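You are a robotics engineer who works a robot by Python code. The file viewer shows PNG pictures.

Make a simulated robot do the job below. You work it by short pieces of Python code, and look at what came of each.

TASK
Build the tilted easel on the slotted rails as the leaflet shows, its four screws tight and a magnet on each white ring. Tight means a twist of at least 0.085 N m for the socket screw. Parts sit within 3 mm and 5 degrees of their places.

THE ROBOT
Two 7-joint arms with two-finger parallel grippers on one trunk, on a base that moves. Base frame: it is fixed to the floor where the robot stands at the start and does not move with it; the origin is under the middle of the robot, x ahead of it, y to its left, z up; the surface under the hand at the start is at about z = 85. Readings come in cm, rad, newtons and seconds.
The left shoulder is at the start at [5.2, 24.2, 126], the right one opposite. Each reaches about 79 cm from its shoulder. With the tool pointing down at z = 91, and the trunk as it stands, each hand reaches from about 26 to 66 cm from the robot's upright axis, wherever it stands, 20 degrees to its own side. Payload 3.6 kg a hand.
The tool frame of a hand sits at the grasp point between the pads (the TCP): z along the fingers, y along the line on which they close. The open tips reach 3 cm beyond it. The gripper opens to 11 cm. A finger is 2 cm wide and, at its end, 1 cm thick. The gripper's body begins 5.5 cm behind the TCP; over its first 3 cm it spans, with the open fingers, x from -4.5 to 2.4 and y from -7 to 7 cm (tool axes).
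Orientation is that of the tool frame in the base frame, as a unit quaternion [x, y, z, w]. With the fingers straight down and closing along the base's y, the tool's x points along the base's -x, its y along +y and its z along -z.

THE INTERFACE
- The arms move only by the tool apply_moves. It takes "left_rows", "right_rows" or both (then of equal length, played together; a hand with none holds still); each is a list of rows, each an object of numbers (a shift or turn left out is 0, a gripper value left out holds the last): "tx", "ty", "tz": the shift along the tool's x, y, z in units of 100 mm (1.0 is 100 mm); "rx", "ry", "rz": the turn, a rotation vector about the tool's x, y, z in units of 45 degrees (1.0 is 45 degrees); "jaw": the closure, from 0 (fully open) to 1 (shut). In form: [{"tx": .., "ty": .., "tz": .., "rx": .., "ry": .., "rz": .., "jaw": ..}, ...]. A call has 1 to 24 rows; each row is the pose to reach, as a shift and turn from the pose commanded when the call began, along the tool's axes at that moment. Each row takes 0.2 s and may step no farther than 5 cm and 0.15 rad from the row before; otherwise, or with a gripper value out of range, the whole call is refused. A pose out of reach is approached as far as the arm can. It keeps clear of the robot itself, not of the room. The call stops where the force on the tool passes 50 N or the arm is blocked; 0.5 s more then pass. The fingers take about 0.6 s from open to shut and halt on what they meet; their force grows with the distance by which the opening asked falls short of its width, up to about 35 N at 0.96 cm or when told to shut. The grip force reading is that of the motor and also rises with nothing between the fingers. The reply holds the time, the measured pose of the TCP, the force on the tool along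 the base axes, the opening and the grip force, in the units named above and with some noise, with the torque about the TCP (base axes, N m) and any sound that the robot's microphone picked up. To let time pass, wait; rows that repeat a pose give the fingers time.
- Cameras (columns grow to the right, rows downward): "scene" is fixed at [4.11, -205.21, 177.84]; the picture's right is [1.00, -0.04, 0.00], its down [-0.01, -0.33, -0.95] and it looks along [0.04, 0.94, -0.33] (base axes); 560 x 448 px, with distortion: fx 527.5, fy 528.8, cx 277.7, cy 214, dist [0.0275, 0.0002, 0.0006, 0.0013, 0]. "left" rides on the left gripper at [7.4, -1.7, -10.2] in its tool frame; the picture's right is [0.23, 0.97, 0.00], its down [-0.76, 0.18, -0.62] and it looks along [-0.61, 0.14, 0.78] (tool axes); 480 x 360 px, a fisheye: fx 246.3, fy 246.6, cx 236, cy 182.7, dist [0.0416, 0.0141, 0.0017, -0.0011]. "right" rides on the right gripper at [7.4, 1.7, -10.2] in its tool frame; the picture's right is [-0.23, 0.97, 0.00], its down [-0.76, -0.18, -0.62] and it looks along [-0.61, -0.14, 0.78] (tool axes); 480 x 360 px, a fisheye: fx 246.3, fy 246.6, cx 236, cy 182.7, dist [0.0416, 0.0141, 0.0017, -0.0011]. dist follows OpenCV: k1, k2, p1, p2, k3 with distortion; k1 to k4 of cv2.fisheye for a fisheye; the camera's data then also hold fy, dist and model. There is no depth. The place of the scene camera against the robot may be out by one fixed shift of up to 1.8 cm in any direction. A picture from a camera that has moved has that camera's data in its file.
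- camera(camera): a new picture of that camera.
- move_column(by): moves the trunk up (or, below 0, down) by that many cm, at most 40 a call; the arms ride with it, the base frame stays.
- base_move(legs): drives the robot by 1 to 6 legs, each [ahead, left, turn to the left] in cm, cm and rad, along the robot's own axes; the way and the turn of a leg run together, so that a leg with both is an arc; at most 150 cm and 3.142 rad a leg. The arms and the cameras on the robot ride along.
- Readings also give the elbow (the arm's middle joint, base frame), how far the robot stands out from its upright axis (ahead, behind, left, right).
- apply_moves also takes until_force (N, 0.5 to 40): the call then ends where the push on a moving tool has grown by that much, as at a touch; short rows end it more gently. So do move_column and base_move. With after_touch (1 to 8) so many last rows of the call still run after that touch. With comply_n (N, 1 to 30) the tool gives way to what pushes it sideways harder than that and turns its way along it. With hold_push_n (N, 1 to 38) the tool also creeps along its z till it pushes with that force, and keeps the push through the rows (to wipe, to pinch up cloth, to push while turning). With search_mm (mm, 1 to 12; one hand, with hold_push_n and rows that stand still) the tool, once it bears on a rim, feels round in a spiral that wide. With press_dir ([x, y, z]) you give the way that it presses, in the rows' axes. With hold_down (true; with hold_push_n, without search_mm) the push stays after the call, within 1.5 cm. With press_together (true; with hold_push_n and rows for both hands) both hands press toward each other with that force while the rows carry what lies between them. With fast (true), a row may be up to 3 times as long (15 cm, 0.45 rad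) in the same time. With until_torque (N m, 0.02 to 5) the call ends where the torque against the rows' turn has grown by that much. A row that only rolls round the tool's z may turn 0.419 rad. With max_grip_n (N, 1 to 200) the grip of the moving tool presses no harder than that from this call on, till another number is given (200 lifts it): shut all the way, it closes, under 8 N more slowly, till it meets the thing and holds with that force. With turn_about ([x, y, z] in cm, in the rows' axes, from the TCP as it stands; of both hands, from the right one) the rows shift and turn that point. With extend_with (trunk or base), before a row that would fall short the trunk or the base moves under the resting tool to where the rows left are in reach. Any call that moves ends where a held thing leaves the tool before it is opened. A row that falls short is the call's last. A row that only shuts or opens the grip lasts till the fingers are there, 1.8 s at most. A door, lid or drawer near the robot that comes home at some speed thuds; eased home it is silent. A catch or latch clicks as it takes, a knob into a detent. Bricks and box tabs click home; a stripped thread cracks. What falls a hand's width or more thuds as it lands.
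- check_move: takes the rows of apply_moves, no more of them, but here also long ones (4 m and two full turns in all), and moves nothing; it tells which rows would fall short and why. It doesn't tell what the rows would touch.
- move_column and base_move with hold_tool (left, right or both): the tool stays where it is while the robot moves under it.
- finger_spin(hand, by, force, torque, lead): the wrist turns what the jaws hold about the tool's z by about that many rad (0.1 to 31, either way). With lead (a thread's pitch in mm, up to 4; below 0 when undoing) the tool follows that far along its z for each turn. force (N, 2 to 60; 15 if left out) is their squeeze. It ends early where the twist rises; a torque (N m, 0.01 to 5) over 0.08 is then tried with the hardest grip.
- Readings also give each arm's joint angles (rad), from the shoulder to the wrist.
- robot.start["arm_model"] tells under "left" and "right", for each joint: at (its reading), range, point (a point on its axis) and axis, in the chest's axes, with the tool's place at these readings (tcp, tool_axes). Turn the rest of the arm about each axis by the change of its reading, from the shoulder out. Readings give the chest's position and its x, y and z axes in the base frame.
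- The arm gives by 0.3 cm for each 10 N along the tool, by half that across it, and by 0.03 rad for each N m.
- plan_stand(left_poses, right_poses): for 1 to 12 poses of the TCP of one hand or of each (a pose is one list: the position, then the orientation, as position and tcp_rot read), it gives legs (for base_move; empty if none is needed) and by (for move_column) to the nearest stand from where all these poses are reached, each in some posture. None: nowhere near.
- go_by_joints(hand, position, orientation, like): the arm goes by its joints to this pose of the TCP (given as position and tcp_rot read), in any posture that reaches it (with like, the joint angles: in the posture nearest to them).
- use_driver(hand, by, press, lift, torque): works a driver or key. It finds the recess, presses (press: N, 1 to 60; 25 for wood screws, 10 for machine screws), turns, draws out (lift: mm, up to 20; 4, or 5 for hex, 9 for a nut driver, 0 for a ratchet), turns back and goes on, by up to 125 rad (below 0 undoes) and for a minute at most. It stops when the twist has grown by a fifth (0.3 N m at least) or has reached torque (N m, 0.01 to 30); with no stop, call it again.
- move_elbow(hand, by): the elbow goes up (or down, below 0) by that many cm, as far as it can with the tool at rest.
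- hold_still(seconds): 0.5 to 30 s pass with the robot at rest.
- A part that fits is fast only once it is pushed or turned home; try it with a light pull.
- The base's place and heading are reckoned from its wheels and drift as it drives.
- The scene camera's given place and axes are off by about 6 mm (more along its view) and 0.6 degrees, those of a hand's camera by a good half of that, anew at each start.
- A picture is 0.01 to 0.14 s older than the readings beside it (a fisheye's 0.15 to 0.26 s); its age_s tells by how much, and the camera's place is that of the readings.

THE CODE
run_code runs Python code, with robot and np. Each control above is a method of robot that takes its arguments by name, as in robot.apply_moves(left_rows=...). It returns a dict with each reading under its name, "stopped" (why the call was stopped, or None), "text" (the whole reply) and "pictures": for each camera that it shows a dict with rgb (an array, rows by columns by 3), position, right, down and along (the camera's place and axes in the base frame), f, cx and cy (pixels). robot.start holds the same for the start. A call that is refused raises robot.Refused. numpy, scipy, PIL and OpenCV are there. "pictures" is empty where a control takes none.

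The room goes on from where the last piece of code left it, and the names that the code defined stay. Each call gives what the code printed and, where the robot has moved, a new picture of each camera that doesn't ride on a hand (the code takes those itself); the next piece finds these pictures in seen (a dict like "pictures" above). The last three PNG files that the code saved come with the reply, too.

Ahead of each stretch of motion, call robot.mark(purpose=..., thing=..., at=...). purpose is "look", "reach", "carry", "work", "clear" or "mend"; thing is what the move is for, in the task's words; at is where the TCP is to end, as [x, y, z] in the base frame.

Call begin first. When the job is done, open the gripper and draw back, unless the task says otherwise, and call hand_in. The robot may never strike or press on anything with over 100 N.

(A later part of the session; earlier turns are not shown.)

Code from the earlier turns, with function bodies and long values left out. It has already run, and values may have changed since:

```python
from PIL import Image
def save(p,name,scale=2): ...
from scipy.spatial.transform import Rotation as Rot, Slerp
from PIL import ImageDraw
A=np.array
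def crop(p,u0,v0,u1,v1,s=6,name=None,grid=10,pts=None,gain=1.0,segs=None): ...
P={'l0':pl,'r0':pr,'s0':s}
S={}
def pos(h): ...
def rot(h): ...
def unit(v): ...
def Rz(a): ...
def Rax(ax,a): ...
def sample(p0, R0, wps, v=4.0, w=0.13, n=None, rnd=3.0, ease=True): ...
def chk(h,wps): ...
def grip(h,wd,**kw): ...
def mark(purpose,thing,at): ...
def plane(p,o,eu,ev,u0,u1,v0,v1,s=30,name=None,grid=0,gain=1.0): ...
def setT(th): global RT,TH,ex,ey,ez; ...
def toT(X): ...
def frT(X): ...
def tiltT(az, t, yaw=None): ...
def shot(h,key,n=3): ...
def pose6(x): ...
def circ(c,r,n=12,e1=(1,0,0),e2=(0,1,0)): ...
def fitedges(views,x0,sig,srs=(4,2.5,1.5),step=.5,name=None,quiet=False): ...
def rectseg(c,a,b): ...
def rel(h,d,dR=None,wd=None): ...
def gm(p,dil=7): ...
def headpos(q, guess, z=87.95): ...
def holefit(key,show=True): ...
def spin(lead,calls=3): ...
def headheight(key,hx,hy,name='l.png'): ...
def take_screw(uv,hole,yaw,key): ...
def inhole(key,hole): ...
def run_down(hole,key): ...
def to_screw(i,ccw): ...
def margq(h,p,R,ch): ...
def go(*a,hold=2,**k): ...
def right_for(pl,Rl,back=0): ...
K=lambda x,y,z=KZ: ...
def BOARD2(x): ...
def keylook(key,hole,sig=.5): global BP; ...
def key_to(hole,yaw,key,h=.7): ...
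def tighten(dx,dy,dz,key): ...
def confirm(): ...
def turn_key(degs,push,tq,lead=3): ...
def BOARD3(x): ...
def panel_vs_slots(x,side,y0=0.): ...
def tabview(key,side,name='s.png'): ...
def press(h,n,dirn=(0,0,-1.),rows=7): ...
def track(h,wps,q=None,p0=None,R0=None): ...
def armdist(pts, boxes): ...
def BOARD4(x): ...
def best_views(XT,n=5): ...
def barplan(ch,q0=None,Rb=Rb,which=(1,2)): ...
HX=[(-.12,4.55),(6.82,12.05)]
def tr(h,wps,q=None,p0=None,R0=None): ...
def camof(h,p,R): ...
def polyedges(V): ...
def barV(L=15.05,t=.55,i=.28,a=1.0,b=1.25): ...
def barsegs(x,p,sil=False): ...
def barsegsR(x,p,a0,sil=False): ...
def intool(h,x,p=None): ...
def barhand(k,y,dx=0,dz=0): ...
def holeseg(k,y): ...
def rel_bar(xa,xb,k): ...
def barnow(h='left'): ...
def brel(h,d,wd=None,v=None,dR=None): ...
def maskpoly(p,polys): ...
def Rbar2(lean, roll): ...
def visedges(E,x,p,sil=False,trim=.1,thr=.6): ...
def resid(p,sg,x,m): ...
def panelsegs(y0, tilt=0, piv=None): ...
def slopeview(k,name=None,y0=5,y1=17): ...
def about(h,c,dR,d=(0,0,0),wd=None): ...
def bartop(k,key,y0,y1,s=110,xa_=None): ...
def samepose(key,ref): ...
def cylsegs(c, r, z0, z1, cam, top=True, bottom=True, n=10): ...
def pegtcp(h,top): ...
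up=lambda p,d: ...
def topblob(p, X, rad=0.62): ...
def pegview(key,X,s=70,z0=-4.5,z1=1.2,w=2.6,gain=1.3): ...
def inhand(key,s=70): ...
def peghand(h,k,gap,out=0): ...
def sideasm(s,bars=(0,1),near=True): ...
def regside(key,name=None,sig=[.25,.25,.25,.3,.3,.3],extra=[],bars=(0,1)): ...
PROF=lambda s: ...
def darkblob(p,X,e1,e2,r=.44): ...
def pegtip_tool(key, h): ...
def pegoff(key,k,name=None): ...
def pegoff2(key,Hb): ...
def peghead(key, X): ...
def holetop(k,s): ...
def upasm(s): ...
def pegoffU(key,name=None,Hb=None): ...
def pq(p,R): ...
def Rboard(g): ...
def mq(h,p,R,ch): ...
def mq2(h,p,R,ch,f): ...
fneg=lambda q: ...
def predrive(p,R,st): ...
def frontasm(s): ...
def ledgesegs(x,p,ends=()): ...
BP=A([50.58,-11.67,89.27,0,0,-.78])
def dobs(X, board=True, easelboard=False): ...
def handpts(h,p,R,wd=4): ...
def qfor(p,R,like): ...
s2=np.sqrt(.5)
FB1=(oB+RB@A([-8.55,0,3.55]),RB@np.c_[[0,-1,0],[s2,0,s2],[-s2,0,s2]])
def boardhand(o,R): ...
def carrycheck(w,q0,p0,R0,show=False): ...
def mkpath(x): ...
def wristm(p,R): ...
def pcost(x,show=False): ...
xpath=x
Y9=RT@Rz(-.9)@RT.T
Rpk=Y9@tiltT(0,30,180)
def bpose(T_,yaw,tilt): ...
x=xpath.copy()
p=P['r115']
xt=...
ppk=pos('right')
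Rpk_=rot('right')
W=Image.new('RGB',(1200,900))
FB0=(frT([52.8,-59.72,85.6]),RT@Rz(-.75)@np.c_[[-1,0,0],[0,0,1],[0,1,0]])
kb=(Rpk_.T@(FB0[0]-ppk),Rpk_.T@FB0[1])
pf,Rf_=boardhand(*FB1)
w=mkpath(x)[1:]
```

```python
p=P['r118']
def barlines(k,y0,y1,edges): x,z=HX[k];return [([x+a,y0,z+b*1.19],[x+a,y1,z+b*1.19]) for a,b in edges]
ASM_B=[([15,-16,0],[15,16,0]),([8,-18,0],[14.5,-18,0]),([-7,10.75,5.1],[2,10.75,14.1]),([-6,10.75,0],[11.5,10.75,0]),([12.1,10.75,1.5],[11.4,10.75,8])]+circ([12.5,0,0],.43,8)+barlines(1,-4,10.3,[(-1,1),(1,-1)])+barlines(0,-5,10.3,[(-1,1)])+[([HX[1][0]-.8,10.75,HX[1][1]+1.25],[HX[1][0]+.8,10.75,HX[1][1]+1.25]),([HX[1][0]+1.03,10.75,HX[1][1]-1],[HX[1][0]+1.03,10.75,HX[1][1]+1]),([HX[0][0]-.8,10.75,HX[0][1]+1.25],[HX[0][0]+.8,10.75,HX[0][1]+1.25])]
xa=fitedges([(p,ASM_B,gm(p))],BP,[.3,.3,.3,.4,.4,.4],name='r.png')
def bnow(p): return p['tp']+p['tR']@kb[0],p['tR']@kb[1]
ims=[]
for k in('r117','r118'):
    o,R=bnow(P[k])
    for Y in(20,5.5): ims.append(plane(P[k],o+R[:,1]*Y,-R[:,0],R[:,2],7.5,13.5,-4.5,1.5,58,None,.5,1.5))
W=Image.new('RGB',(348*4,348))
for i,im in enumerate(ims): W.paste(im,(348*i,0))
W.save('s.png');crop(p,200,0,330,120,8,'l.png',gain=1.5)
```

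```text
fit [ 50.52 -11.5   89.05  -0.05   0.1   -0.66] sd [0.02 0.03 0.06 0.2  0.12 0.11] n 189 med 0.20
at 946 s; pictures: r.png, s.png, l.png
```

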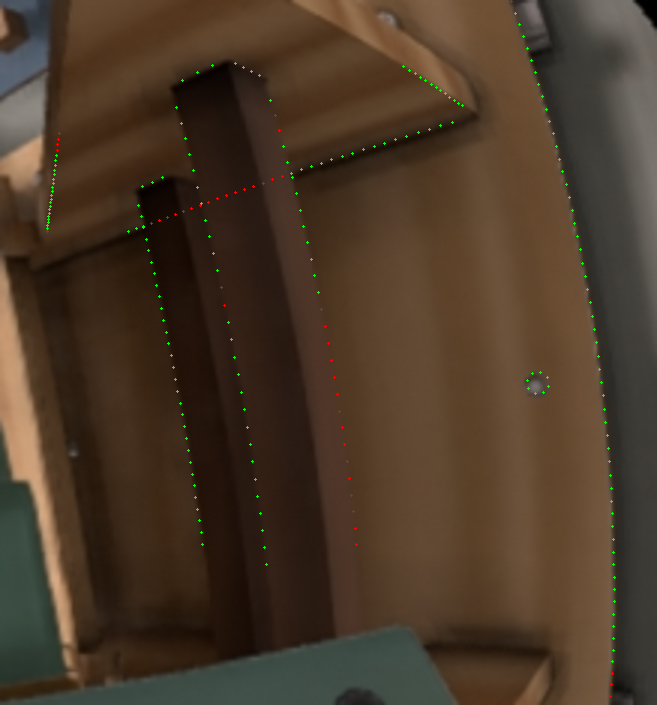

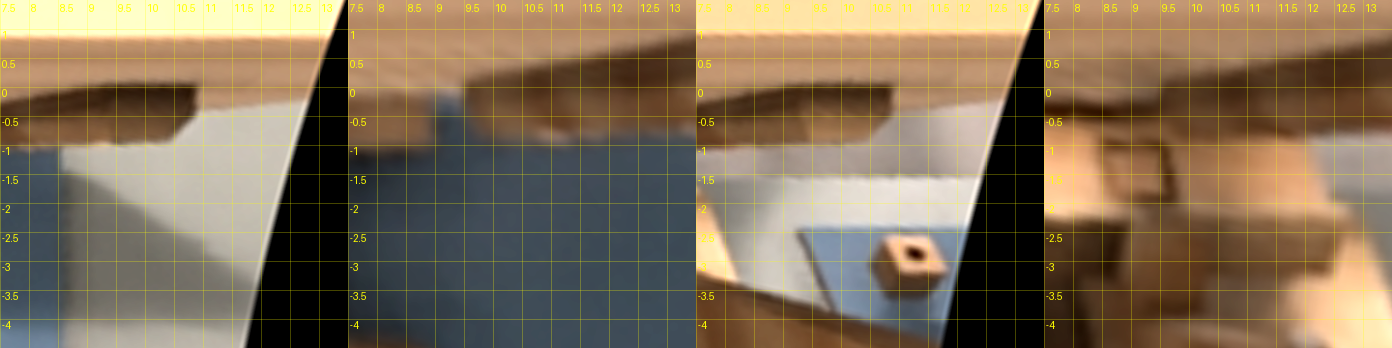

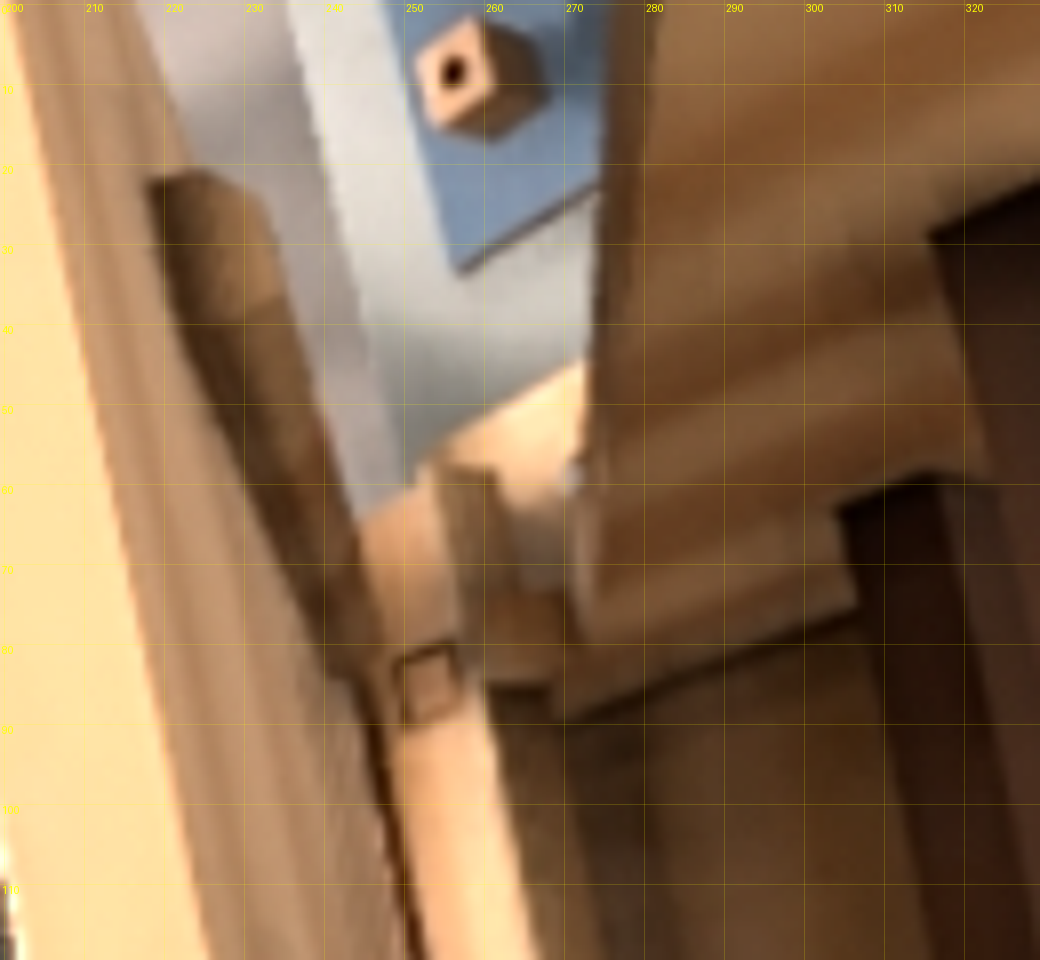

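```python
def notchframe(x): o,R=pose6(x);return o+R@A([-8.55,0,3.55]),R@np.c_[[0,-1,0],[s2,0,s2],[-s2,0,s2]]
def boardrel(o,R,x):
    on,Rn=notchframe(x);rv=np.degrees(Rot.from_matrix(Rn.T@R).as_rotvec())
    print('bottom',np.round(Rn.T@(o-on),2),'top',np.round(Rn.T@(o+R[:,1]*26-on)-[0,26,0],2),'rot',np.round(rv,2));return Rn.T@(o-on),rv
boardrel(*bnow(P['r118']),xa)
samepose('l118','l114');q=P['l114']
LA=[([-14,18,0],[14.5,18,0]),([15,13,0],[15,17.5,0]),([-9,12.25,0],[-1,12.25,0]),([3,12.25,0],[11.5,12.25,0]),([-15,15.8,0],[-15,17.5,0]),([-8.2,12.25,3.9],[-2,12.25,10.1]),([12.1,12.25,1.8],[11,12.25,11.5]),([-9,-10.75,0],[-1,-10.75,0])]+circ([10,15.5,.6],.5,8)+circ([-10,15.5,.6],.5,8)+[(A(a)+[-12.7,0,3.7],A(b)+[-12.7,0,3.7]) for a,b in rectseg([0,11.5,0],.9,.75)]
xL=fitedges([(q,LA,gm(q))],BP,[.3,.3,.3,.4,.4,.4],name='l.png')
on,Rn=notchframe(xL)
plane(P['l118'],on-Rn[:,0]*15.5,Rn[:,1],Rn[:,2],-2,9,-1.5,7.5,100,'s.png',.5,1.6)
```

```text
bottom [0.1  1.42 4.71] top [0.18 1.42 4.68] rot [-0.06  0.11 -0.18]
fit [ 50.67 -11.68  89.17  -0.02   0.04  -0.76] sd [0.06 0.06 0.04 0.14 0.21 0.25] n 175 med 0.13
at 946 s; pictures: l.png, s.png
```

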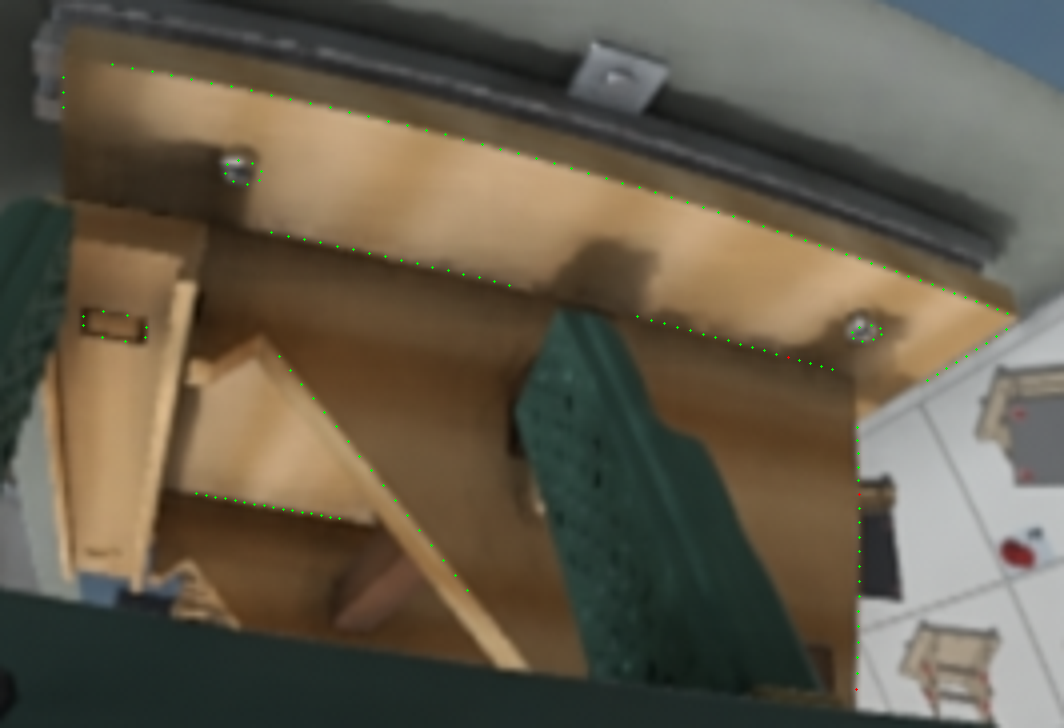

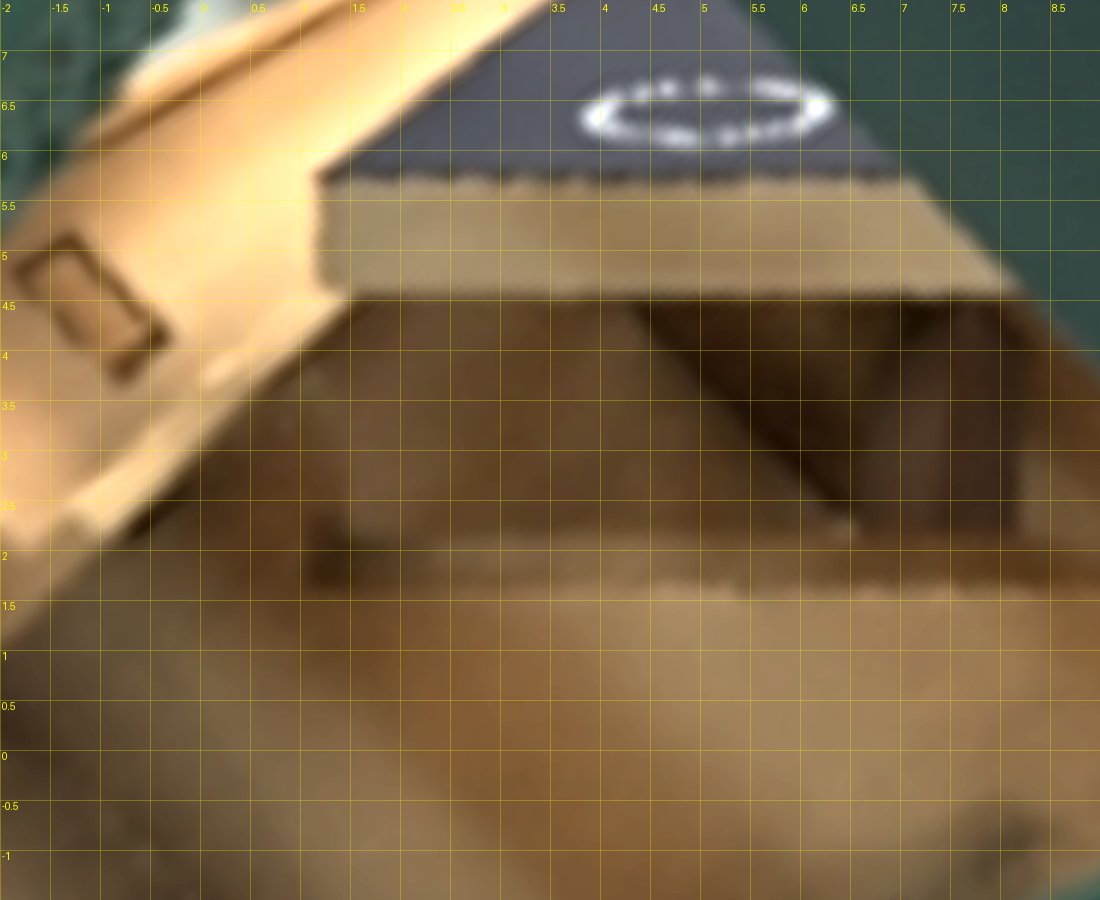

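```python
oN,RN=notchframe(BP)
def nrel(h,d,v=None,dR=None,c=None):
    dR=np.eye(3) if dR is None else RN@dR@RN.T;c=pos(h) if c is None else c
    t=(c+dR@(pos(h)-c)+RN@A(d,float),dR@rot(h),None);return t if v is None else t+(v,)
r=go(right=[nrel('right',[0,-.7,-3.2])],v=1.0,hold=3)
shot('right','r119',6);shot('left','l119',5);samepose('l119','l114');p=P['r119']
xa=fitedges([(p,ASM_B,gm(p))],xa,[.3,.3,.3,.4,.4,.4])
boardrel(*bnow(p),xa)
o,R=bnow(p);on,Rn=notchframe(xa)
a=plane(p,o+R[:,2]*-.9,-R[:,0],R[:,1],8,14,-2,23,36,None,1,1.6);b=plane(p,on,-Rn[:,0],Rn[:,1],8,14,-2,23,36,None,1,1.6)
c=crop(p,200,0,300,110,8,gain=1.6)
W=Image.new('RGB',(432+800,900));W.paste(a,(0,0));W.paste(b,(216,0));W.paste(c,(432,0));W.save('r.png')
on,Rn=notchframe(xL);plane(P['l119'],on-Rn[:,0]*15.5,Rn[:,1],Rn[:,2],-2,11,-1.5,5,90,'s.png',.5,1.6)
```

```text
t=948.2 stop=None
 r T[ 58.47 -11.87 111.7 ] z=[-0.613  0.501 -0.611] y=[ 0.7   -0.014 -0.714] F=[ -0.5  -0.  -10.3] M=[-0.01 -0.78 -0.03] w=1.21 g=35.1 q=[ 1.48  0.23 -1.25  0.83 -2.01  2.53 -1.65] 
  err right [ 0.25 -0.05 -0.01] 0.6 deg
fit [ 50.72 -11.59  89.08   0.1   -0.06  -0.71] sd [0.02 0.03 0.05 0.17 0.12 0.11] n 201 med 0.20
bottom [0.2  0.76 1.6 ] top [0.07 0.76 1.34] rot [-0.56 -0.37  0.3 ]
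at 948 s; pictures: scene, r.png, s.png
```

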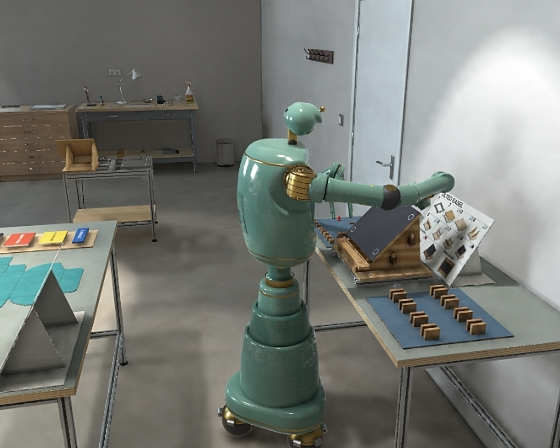

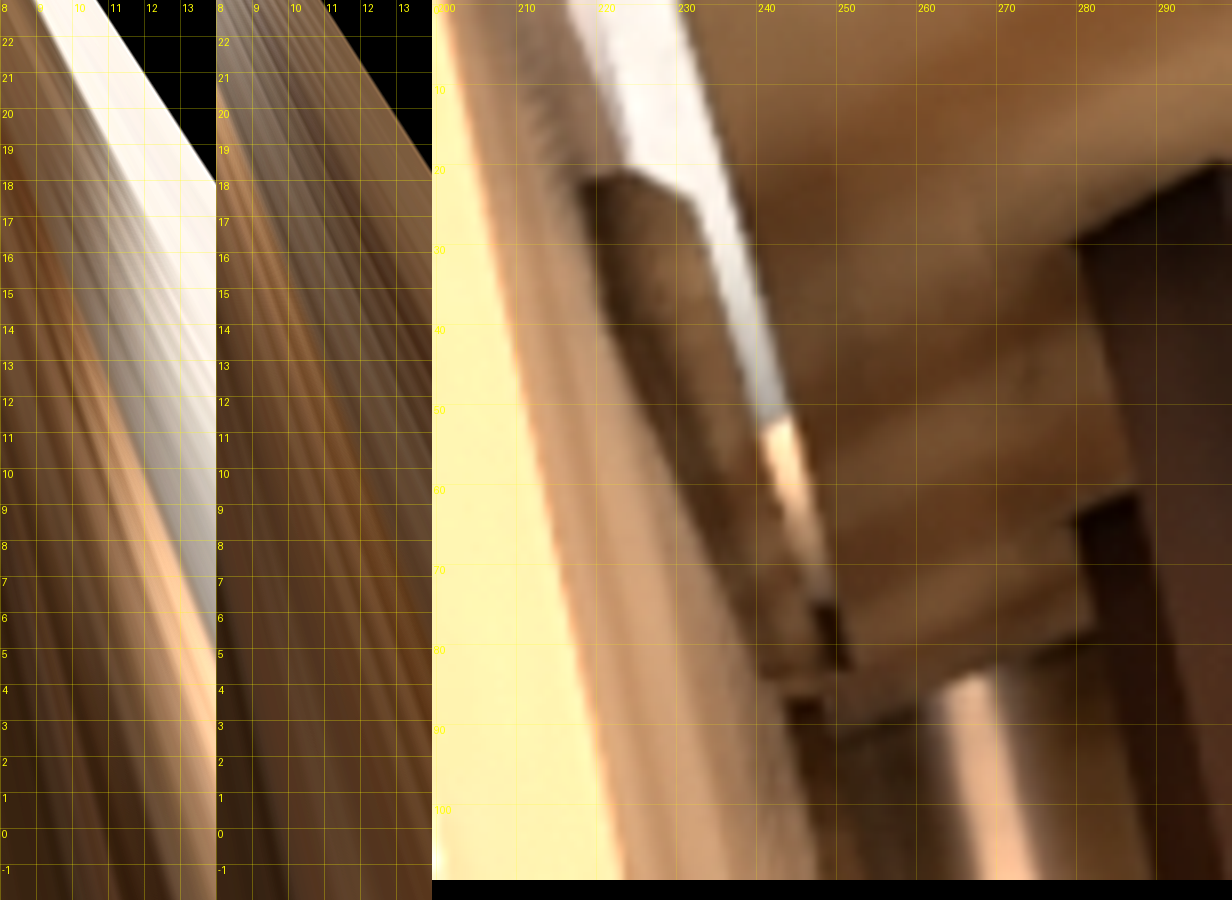

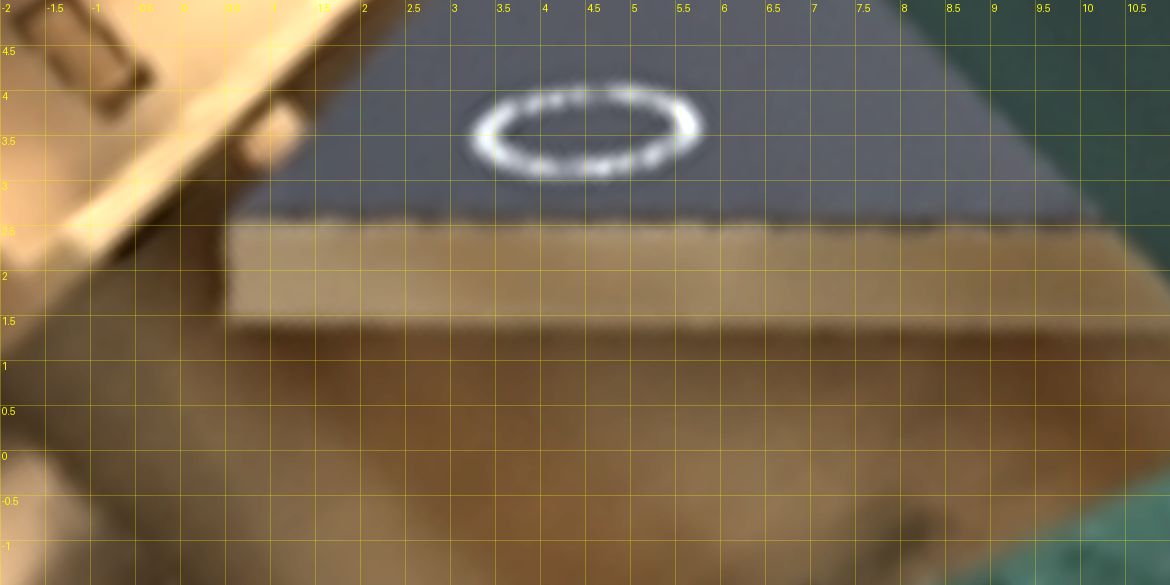

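```python
o,R=bnow(P['r119']);cen=o+R[:,1]*13
dR=Rot.from_rotvec(np.radians([.45,.25,-.2])).as_matrix()
p0=pos('right')
r=go(right=[nrel('right',[-.05,-.1,-.3],.25,dR,cen),nrel('right',[-.05,-.3,-1.25],.3,dR,cen)],until_force=5,hold=3,ease=False)
print(np.round(RN.T@(pos('right')-p0),2),S['right_mean force'],S['right_torque'])
shot('right','r120',6);shot('left','l120',5);samepose('l120','l114');p=P['r120']
xa=fitedges([(p,ASM_B,gm(p))],xa,[.3,.3,.3,.4,.4,.4]);boardrel(*bnow(p),xa)
crop(p,200,0,300,110,8,'r.png',gain=1.6)
on,Rn=notchframe(xL);plane(P['l120'],on-Rn[:,0]*15.5,Rn[:,1],Rn[:,2],-2,13,-1.5,4,90,'s.png',.5,1.6)
```

```text
t=950.7 stop=None
 r T[ 58.94 -11.89 110.82] z=[-0.607  0.505 -0.614] y=[ 0.706 -0.012 -0.708] F=[  0.1  -1.2 -10. ] M=[-0.16 -0.89  0.09] w=1.21 g=35.4 q=[ 1.47  0.21 -1.26  0.78 -2.01  2.52 -1.68] 
  err right [-0.14 -0.03  0.16] 0.2 deg
[ 0.02 -0.29 -0.95] [0.2, -0.79, -10.24] [-0.01, -0.9, 0.09]
fit [ 50.67 -11.59  89.22  -0.3   -0.12  -0.65] sd [0.02 0.03 0.04 0.2  0.1  0.12] n 199 med 0.14
bottom [0.14 0.42 0.28] top [0.26 0.42 0.24] rot [-0.1  -0.02 -0.27]
at 951 s; pictures: scene, r.png, s.png
```

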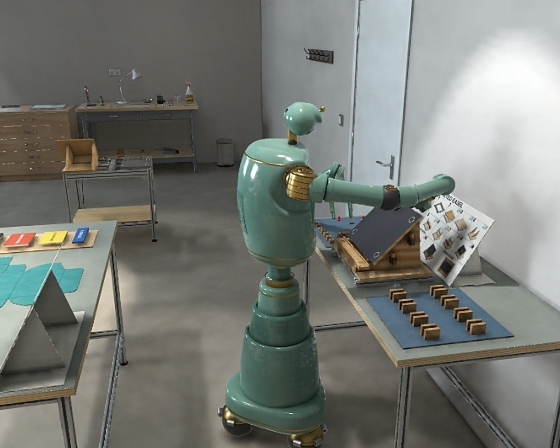

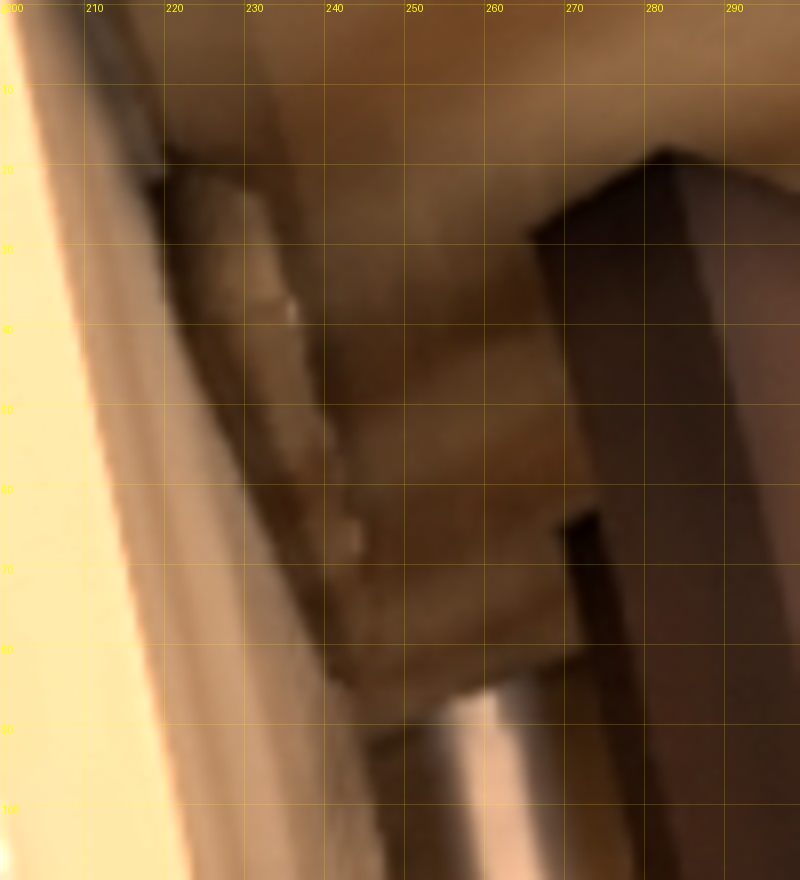

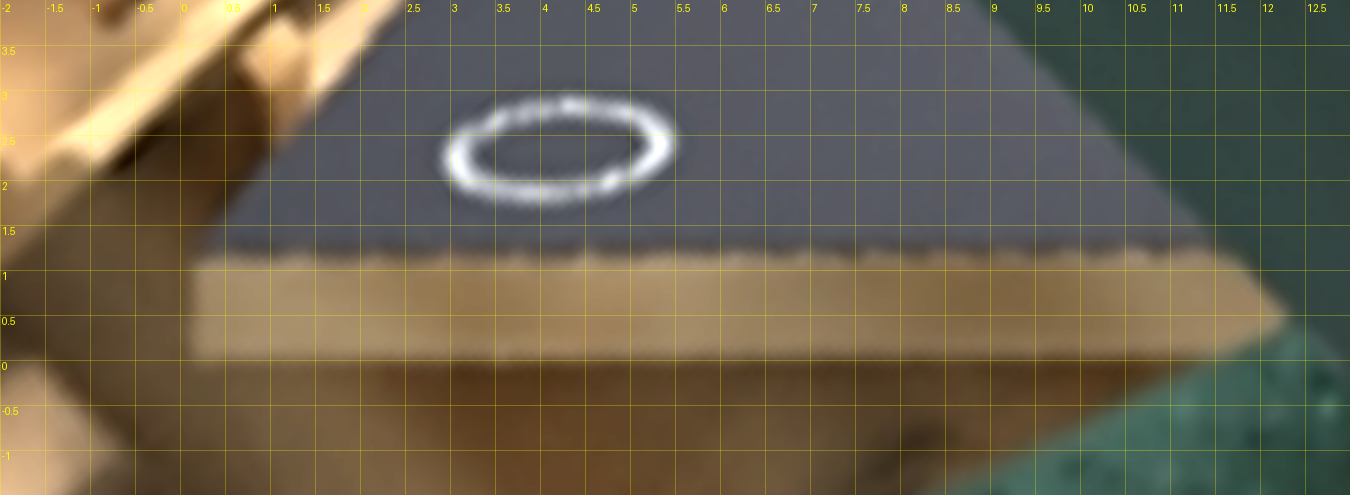

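```python
r=go(right=[nrel('right',[-.03,-.5,-.45],.15,Rot.from_rotvec(np.radians([.9,0,0])).as_matrix())],hold=3,ease=False)
print(S['right_mean force'],S['right_torque'])
shot('right','r121',6);shot('left','l121',5);samepose('l121','l114');p=P['r121']
xa=fitedges([(p,ASM_B,gm(p))],xa,[.3,.3,.3,.4,.4,.4]);boardrel(*bnow(p),xa)
on,Rn=notchframe(xL);plane(P['l121'],on-Rn[:,0]*15.5,Rn[:,1],Rn[:,2],-2,13,-1.5,4,90,'s.png',.5,1.6)
```

```text
t=953.0 stop=None
 r T[ 58.91 -11.78 110.31] z=[-0.609  0.504 -0.612] y=[ 0.705 -0.009 -0.709] F=[-0.2  0.7  1.4] M=[-0.07 -0.35 -0.01] w=1.21 g=35.2 q=[ 1.47  0.2  -1.27  0.78 -2.    2.52 -1.7 ] 
  err right [0.   0.08 0.17] 1.0 deg
[-0.75, -0.55, 0.92] [-0.01, -0.36, -0.01]
fit [ 50.71 -11.49  89.09  -0.97  -0.22  -0.6 ] sd [0.02 0.03 0.04 0.2  0.11 0.12] n 199 med 0.22
bottom [0.16 0.13 0.14] top [ 0.51  0.12 -0.02] rot [-0.33  0.6  -0.76]
at 953 s; pictures: scene, s.png
```

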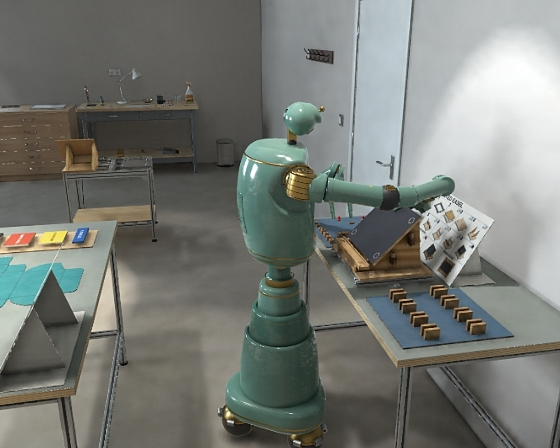

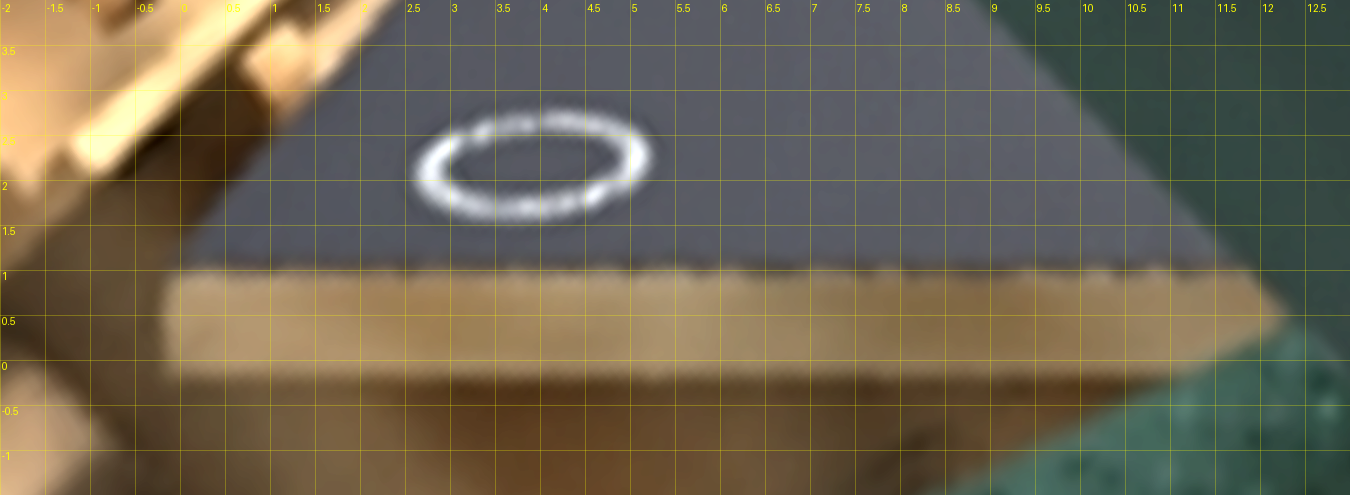

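```python
Rr=rot('right');p0=pos('right')
for d in ([3,5.4,0],[0,5.4,0],[6,5.4,0]):
    w=[(p0+RN@A(d),Rr)];o=tr('right',w);chk('right',w)
    print(min(dobs(handpts('right',p,R,2.6),False) for p,R,_ in sample(p0,Rr,w,v=1,ease=False)))
Rpark=Y9@RT@Rz(45)@Rax([1,0,0],20)@RT.T@Y9.T@Rpk
w=[(p0+RN@A([2,5.4,0]),Rr),(p0+RN@A([4,6,3.5]),Rr),bpose([54,-30,122],75,33),bpose([47,-44,121],40,15)]
o=tr('right',w);chk('right',w)
print([round(dobs(handpts('right',p,R,2.6),False)[0],1) for p,R,_ in sample(p0,Rr,w,v=2,ease=False)])
```

```text
maxerr 0.86 minmargin 0.03 end q [ 1.74 -0.02 -2.44  0.27 -1.28  2.83 -2.37] elbow [ 44. -26. 127.] wrist [ 73. -25. 126.]
right 1 rows: right hand would fall short: row 1 (row 1: joint 6 at its end (1 is at the shoulder); short by 1.3 cm and 0.0 rad; the last pose is in reach with the trunk moved by -5.0 cm; with extend_with the robot looks for a place from which the rows are in reach)
(np.float64(3.4776995661589933), 'panel-1')
   maxerr 1.00 minmargin 0.03 end q [ 1.68 -0.13 -2.21  0.06 -1.6   2.83 -2.46] elbow [ 44. -21. 126.] wrist [ 73. -21. 127.]
right 1 rows: right hand would fall short: row 1 (row 1: joint 6 at its end (1 is at the shoulder); short by 1.0 cm and 0.0 rad; the last pose is in reach with the trunk moved by -5.0 cm; with extend_with the robot looks for a place from which the rows are in reach)
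(np.float64(4.160886851312113), 'panel-1')
   maxerr 0.92 minmargin 0.03 end q [ 1.76  0.05 -2.49  0.32 -1.27  2.83 -2.41] elbow [ 44. -28. 128.] wrist [ 73. -27. 126.]
right 2 rows: right hand would fall short: row 2 (row 2: joint 6 at its end (1 is at the shoulder); short by 1.6 cm and 0.0 rad; the last pose is in reach with the trunk moved by -5.0 cm; with extend_with the robot looks for a place from which the rows are in reach)
(np.float64(3.4135382121914764), 'panel-1')
   maxerr 0.84 minmargin 0.03 end q [ 2.78  1.48 -2.44  1.8  -1.5   1.7  -0.91] elbow [ 14. -56. 130.] wrist [ 42. -53. 137.]
right 6 rows: every row is in reach
[np.float64(3.8), np.float64(3.8), np.float64(4.1), np.float64(5.2), np.float64(4.4), np.float64(3.7), np.float64(3.7), np.float64(4.5), np.float64(5.1), np.float64(5.9), np.float64(6.8), np.float64(7.9), np.float64(9.4), np.float64(10.7), np.float64(12.2), np.float64(13.9), np.float64(15.6), np.float64(17.5), np.float64(19.4), np.float64(20.9), np.float64(22.4)]
at 953 s; pictures: scene
```

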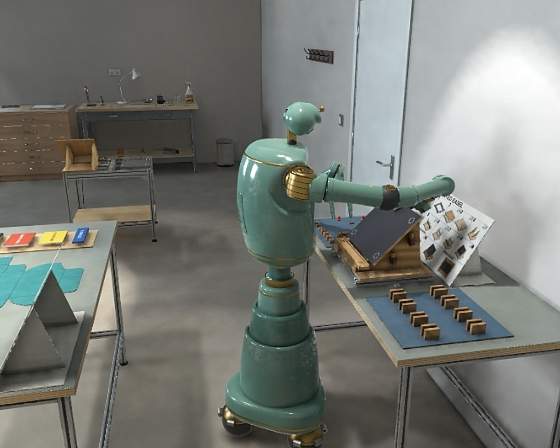

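```python
def dblack(X):
    Y=(A(X)-oN)@RN;return np.linalg.norm(np.maximum(0,np.maximum(A([-15.7,0,0])-Y,Y-A([15.7,26,1.25]))),axis=1).min()
rz=lambda a:Rot.from_rotvec(np.radians([0,0,a])).as_matrix()
w1=[nrel('right',[.5,2.2,0],None,rz(-8)),nrel('right',[1.5,5.0,0],None,rz(-20))]
w2=[nrel('right',[4,5.6,3.5],None,rz(-20)),bpose([54,-28,121],78,36),bpose([46,-42,119],40,15)]
tr('right',w1);chk('right',w1);tr('right',w1+w2);chk('right',w1+w2)
print([(round(dobs(handpts('right',p,R,3.0),False)[0],1),round(dblack(handpts('right',p,R,3.0)),1)) for p,R,_ in sample(p0,Rr,w1+w2,v=1.5,ease=False)])
```

```text
maxerr 0.00 minmargin 0.38 end q [ 1.4   0.25 -1.    0.71 -1.89  2.36 -1.54] elbow [ 43. -33. 120.] wrist [ 71. -28. 122.]
right 2 rows: every row is in reach
   maxerr 0.02 minmargin 0.32 end q [ 0.8   1.51 -0.41  1.91 -1.64  1.75 -0.82] elbow [ 14. -56. 126.] wrist [ 41. -51. 135.]
right 7 rows: every row is in reach
[(np.float64(3.8), np.float64(0.7)), (np.float64(3.5), np.float64(0.7)), (np.float64(3.4), np.float64(0.7)), (np.float64(4.0), np.float64(0.9)), (np.float64(3.4), np.float64(1.0)), (np.float64(2.7), np.float64(1.2)), (np.float64(2.1), np.float64(1.2)), (np.float64(2.5), np.float64(1.5)), (np.float64(3.4), np.float64(2.0)), (np.float64(4.2), np.float64(2.6)), (np.float64(4.8), np.float64(3.3)), (np.float64(5.2), np.float64(4.0)), (np.float64(5.4), np.float64(4.6)), (np.float64(6.1), np.float64(5.3)), (np.float64(7.2), np.float64(6.1)), (np.float64(8.1), np.float64(6.8)), (np.float64(8.8), np.float64(7.0)), (np.float64(9.7), np.float64(7.3)), (np.float64(10.7), np.float64(8.0)), (np.float64(11.8), np.float64(8.8)), (np.float64(13.1), np.float64(9.9)), (np.float64(14.3), np.float64(11.0)), (np.float64(15.7), np.float64(12.3)), (np.float64(17.1), np.float64(13.6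)), (np.float64(18.4), np.float64(15.0)), (np.float64(19.5), np.float64(16.2)), (np.float64(20.5), np.float64(17.2))]
at 953 s; pictures: scene
```

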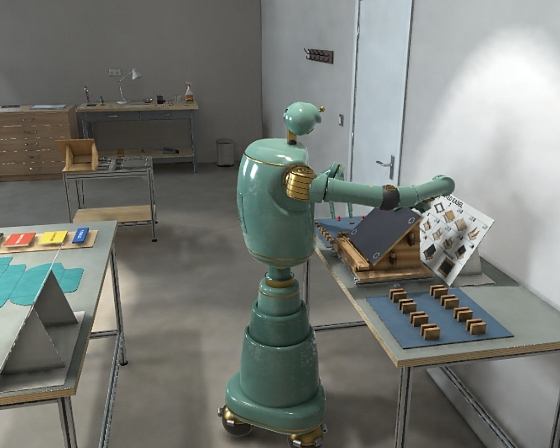

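```python
mark('clear','black board',frT([46,-42,119]))
r=go(right=[rel('right',[0,0,0],wd=3.2)],hold=3,ease=False)
shot('right','r122',6);shot('left','l122',5);samepose('l122','l114')
w1=[nrel('right',[.5,2.2,0],1.2,rz(-8)),nrel('right',[1.5,5.0,0],1.5,rz(-20))]
w2=[nrel('right',[4,5.6,3.5],2.5,rz(-20)),bpose([54,-28,121],78,36),bpose([46,-42,119],40,15)]
r=go(right=w1+w2,v=4,hold=2)
shot('right','r123',5);save(P['r122'],'l.png');save(P['r123'],'r.png')
p=P['r122'];xa=fitedges([(p,ASM_B,gm(p))],BP,[.3,.3,.3,.4,.4,.4])
on,Rn=notchframe(xL);plane(P['l122'],on-Rn[:,0]*15.5,Rn[:,1],Rn[:,2],-2,13,-1.5,4,90,'s.png',.5,1.6)
```

```text
t=955.2 stop=None
 r T[ 59.27 -11.79 110.31] z=[-0.601  0.5   -0.623] y=[ 0.715 -0.012 -0.699] F=[ 0.1 -0.1 -0.3] M=[-0.02  0.   -0.04] w=3.18 g=0.0 q=[ 1.47  0.2  -1.28  0.76 -2.    2.51 -1.7 ] 
  err right [ 0.37 -0.01 -0.  ] 0.9 deg
t=959.2 stop=None
 r T[ 45.59 -42.14 118.56] z=[ 0.25   0.497 -0.831] y=[ 0.609 -0.748 -0.265] F=[0.  0.6 0. ] M=[-0.03  0.01  0.02] w=3.18 g=0.1 q=[ 0.76  1.57 -0.42  1.92 -1.56  1.68 -0.82] 
  err right [-0.41 -0.14 -0.44] 0.6 deg
fit [ 51.24 -11.85  89.92  -0.64  -0.15  -0.6 ] sd [0.02 0.03 0.06 0.19 0.16 0.12] n 140 med 0.19
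at 959 s; pictures: scene, l.png, r.png, s.png
```

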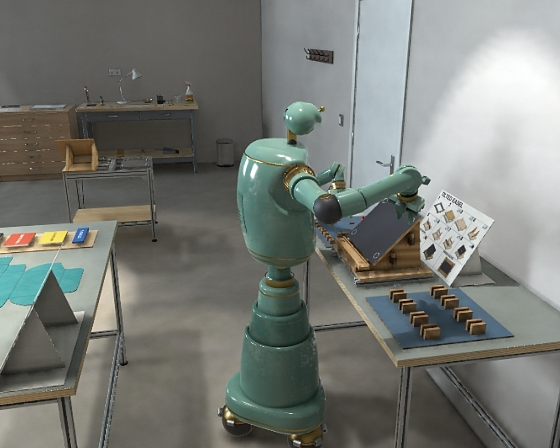

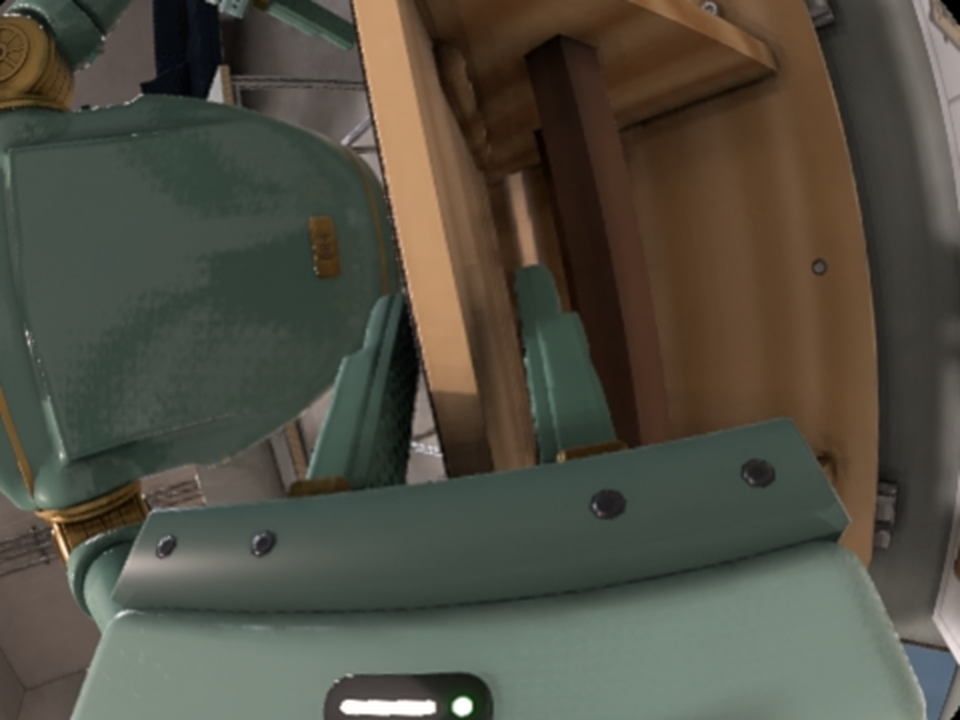

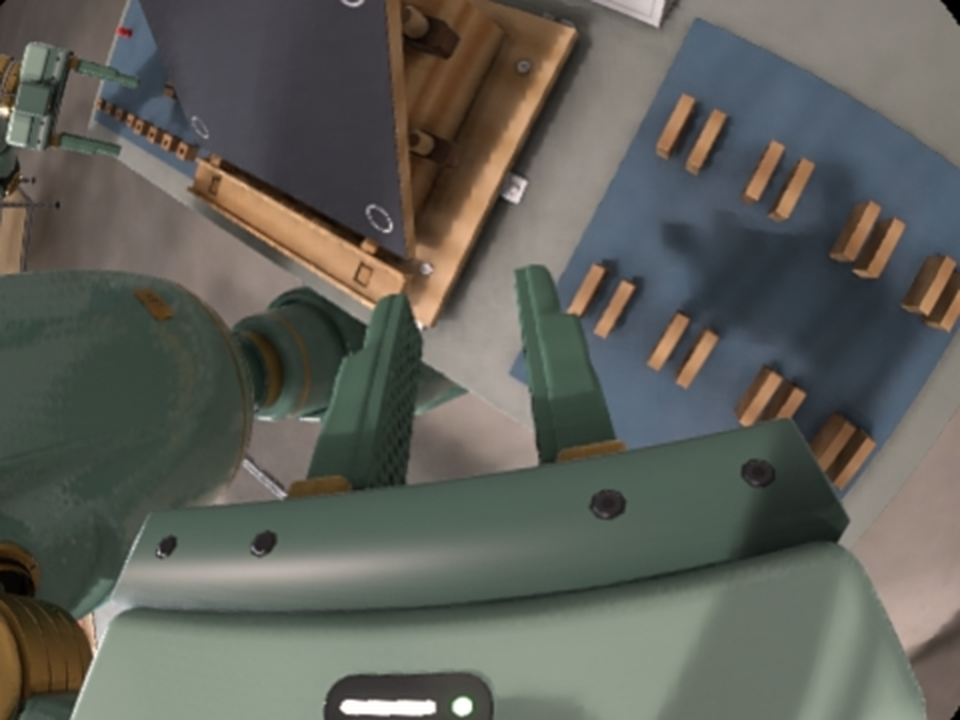

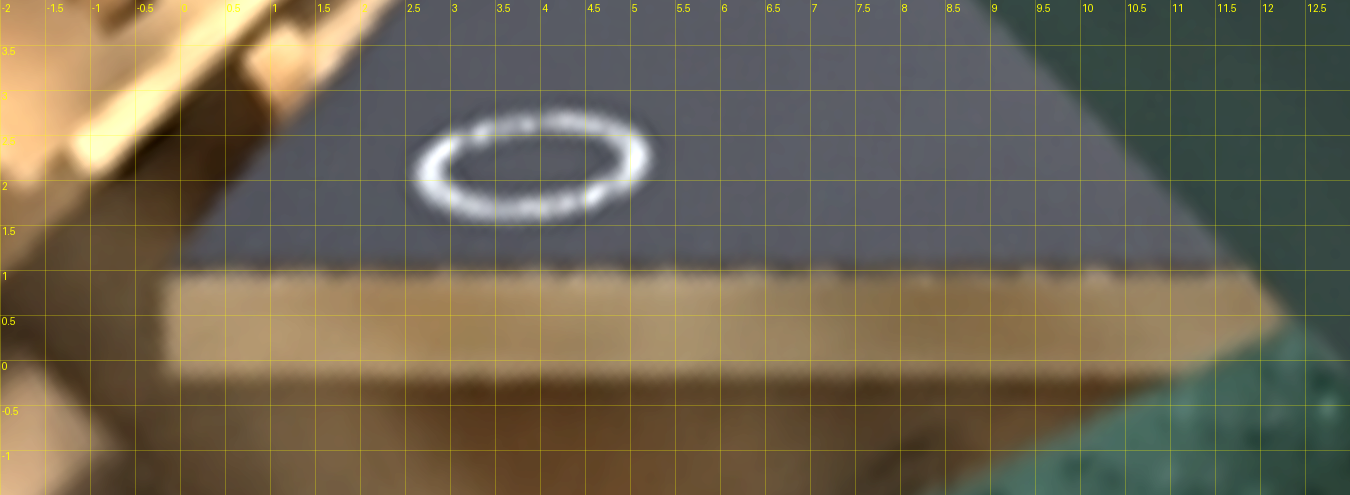

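```python
MAG=[A([52.2,45.85,87.82]),A([55.05,25.8,87.82]),A([63.75,18.4,87.82]),A([64.65,43.6,87.82])]
ims=[]
for k,i in(('l79',0),('l71',0),('l78',3),('l82',1)):
    p=P[k];C=toT(A(p['position']));d=MAG[i]-C;d[2]=0;d=unit(d);eu=frT([d[1],-d[0],0])
    im=plane(p,frT([MAG[i][0],MAG[i][1],0]),eu,ez,-1.7,1.7,84.5,89,100,None,.5,1.3);ImageDraw.Draw(im).text((10,20),k+str(C.round(1)),fill=(255,255,255));ims.append(im)
W=Image.new('RGB',(340*4,450))
for i,im in enumerate(ims): W.paste(im,(340*i,0))
W.save('s.png')
plane(P['r123'],oN+RN[:,2]*1.25,RN[:,0],RN[:,1],-18,18,-5,28,30,'r.png',1,1.3)
plane(P['l122'],on+Rn[:,2]*1.25,Rn[:,0],Rn[:,1],-18,-8,-2,8,60,'l.png',1,1.3)
```

```text
at 959 s; pictures: s.png, r.png, l.png
```

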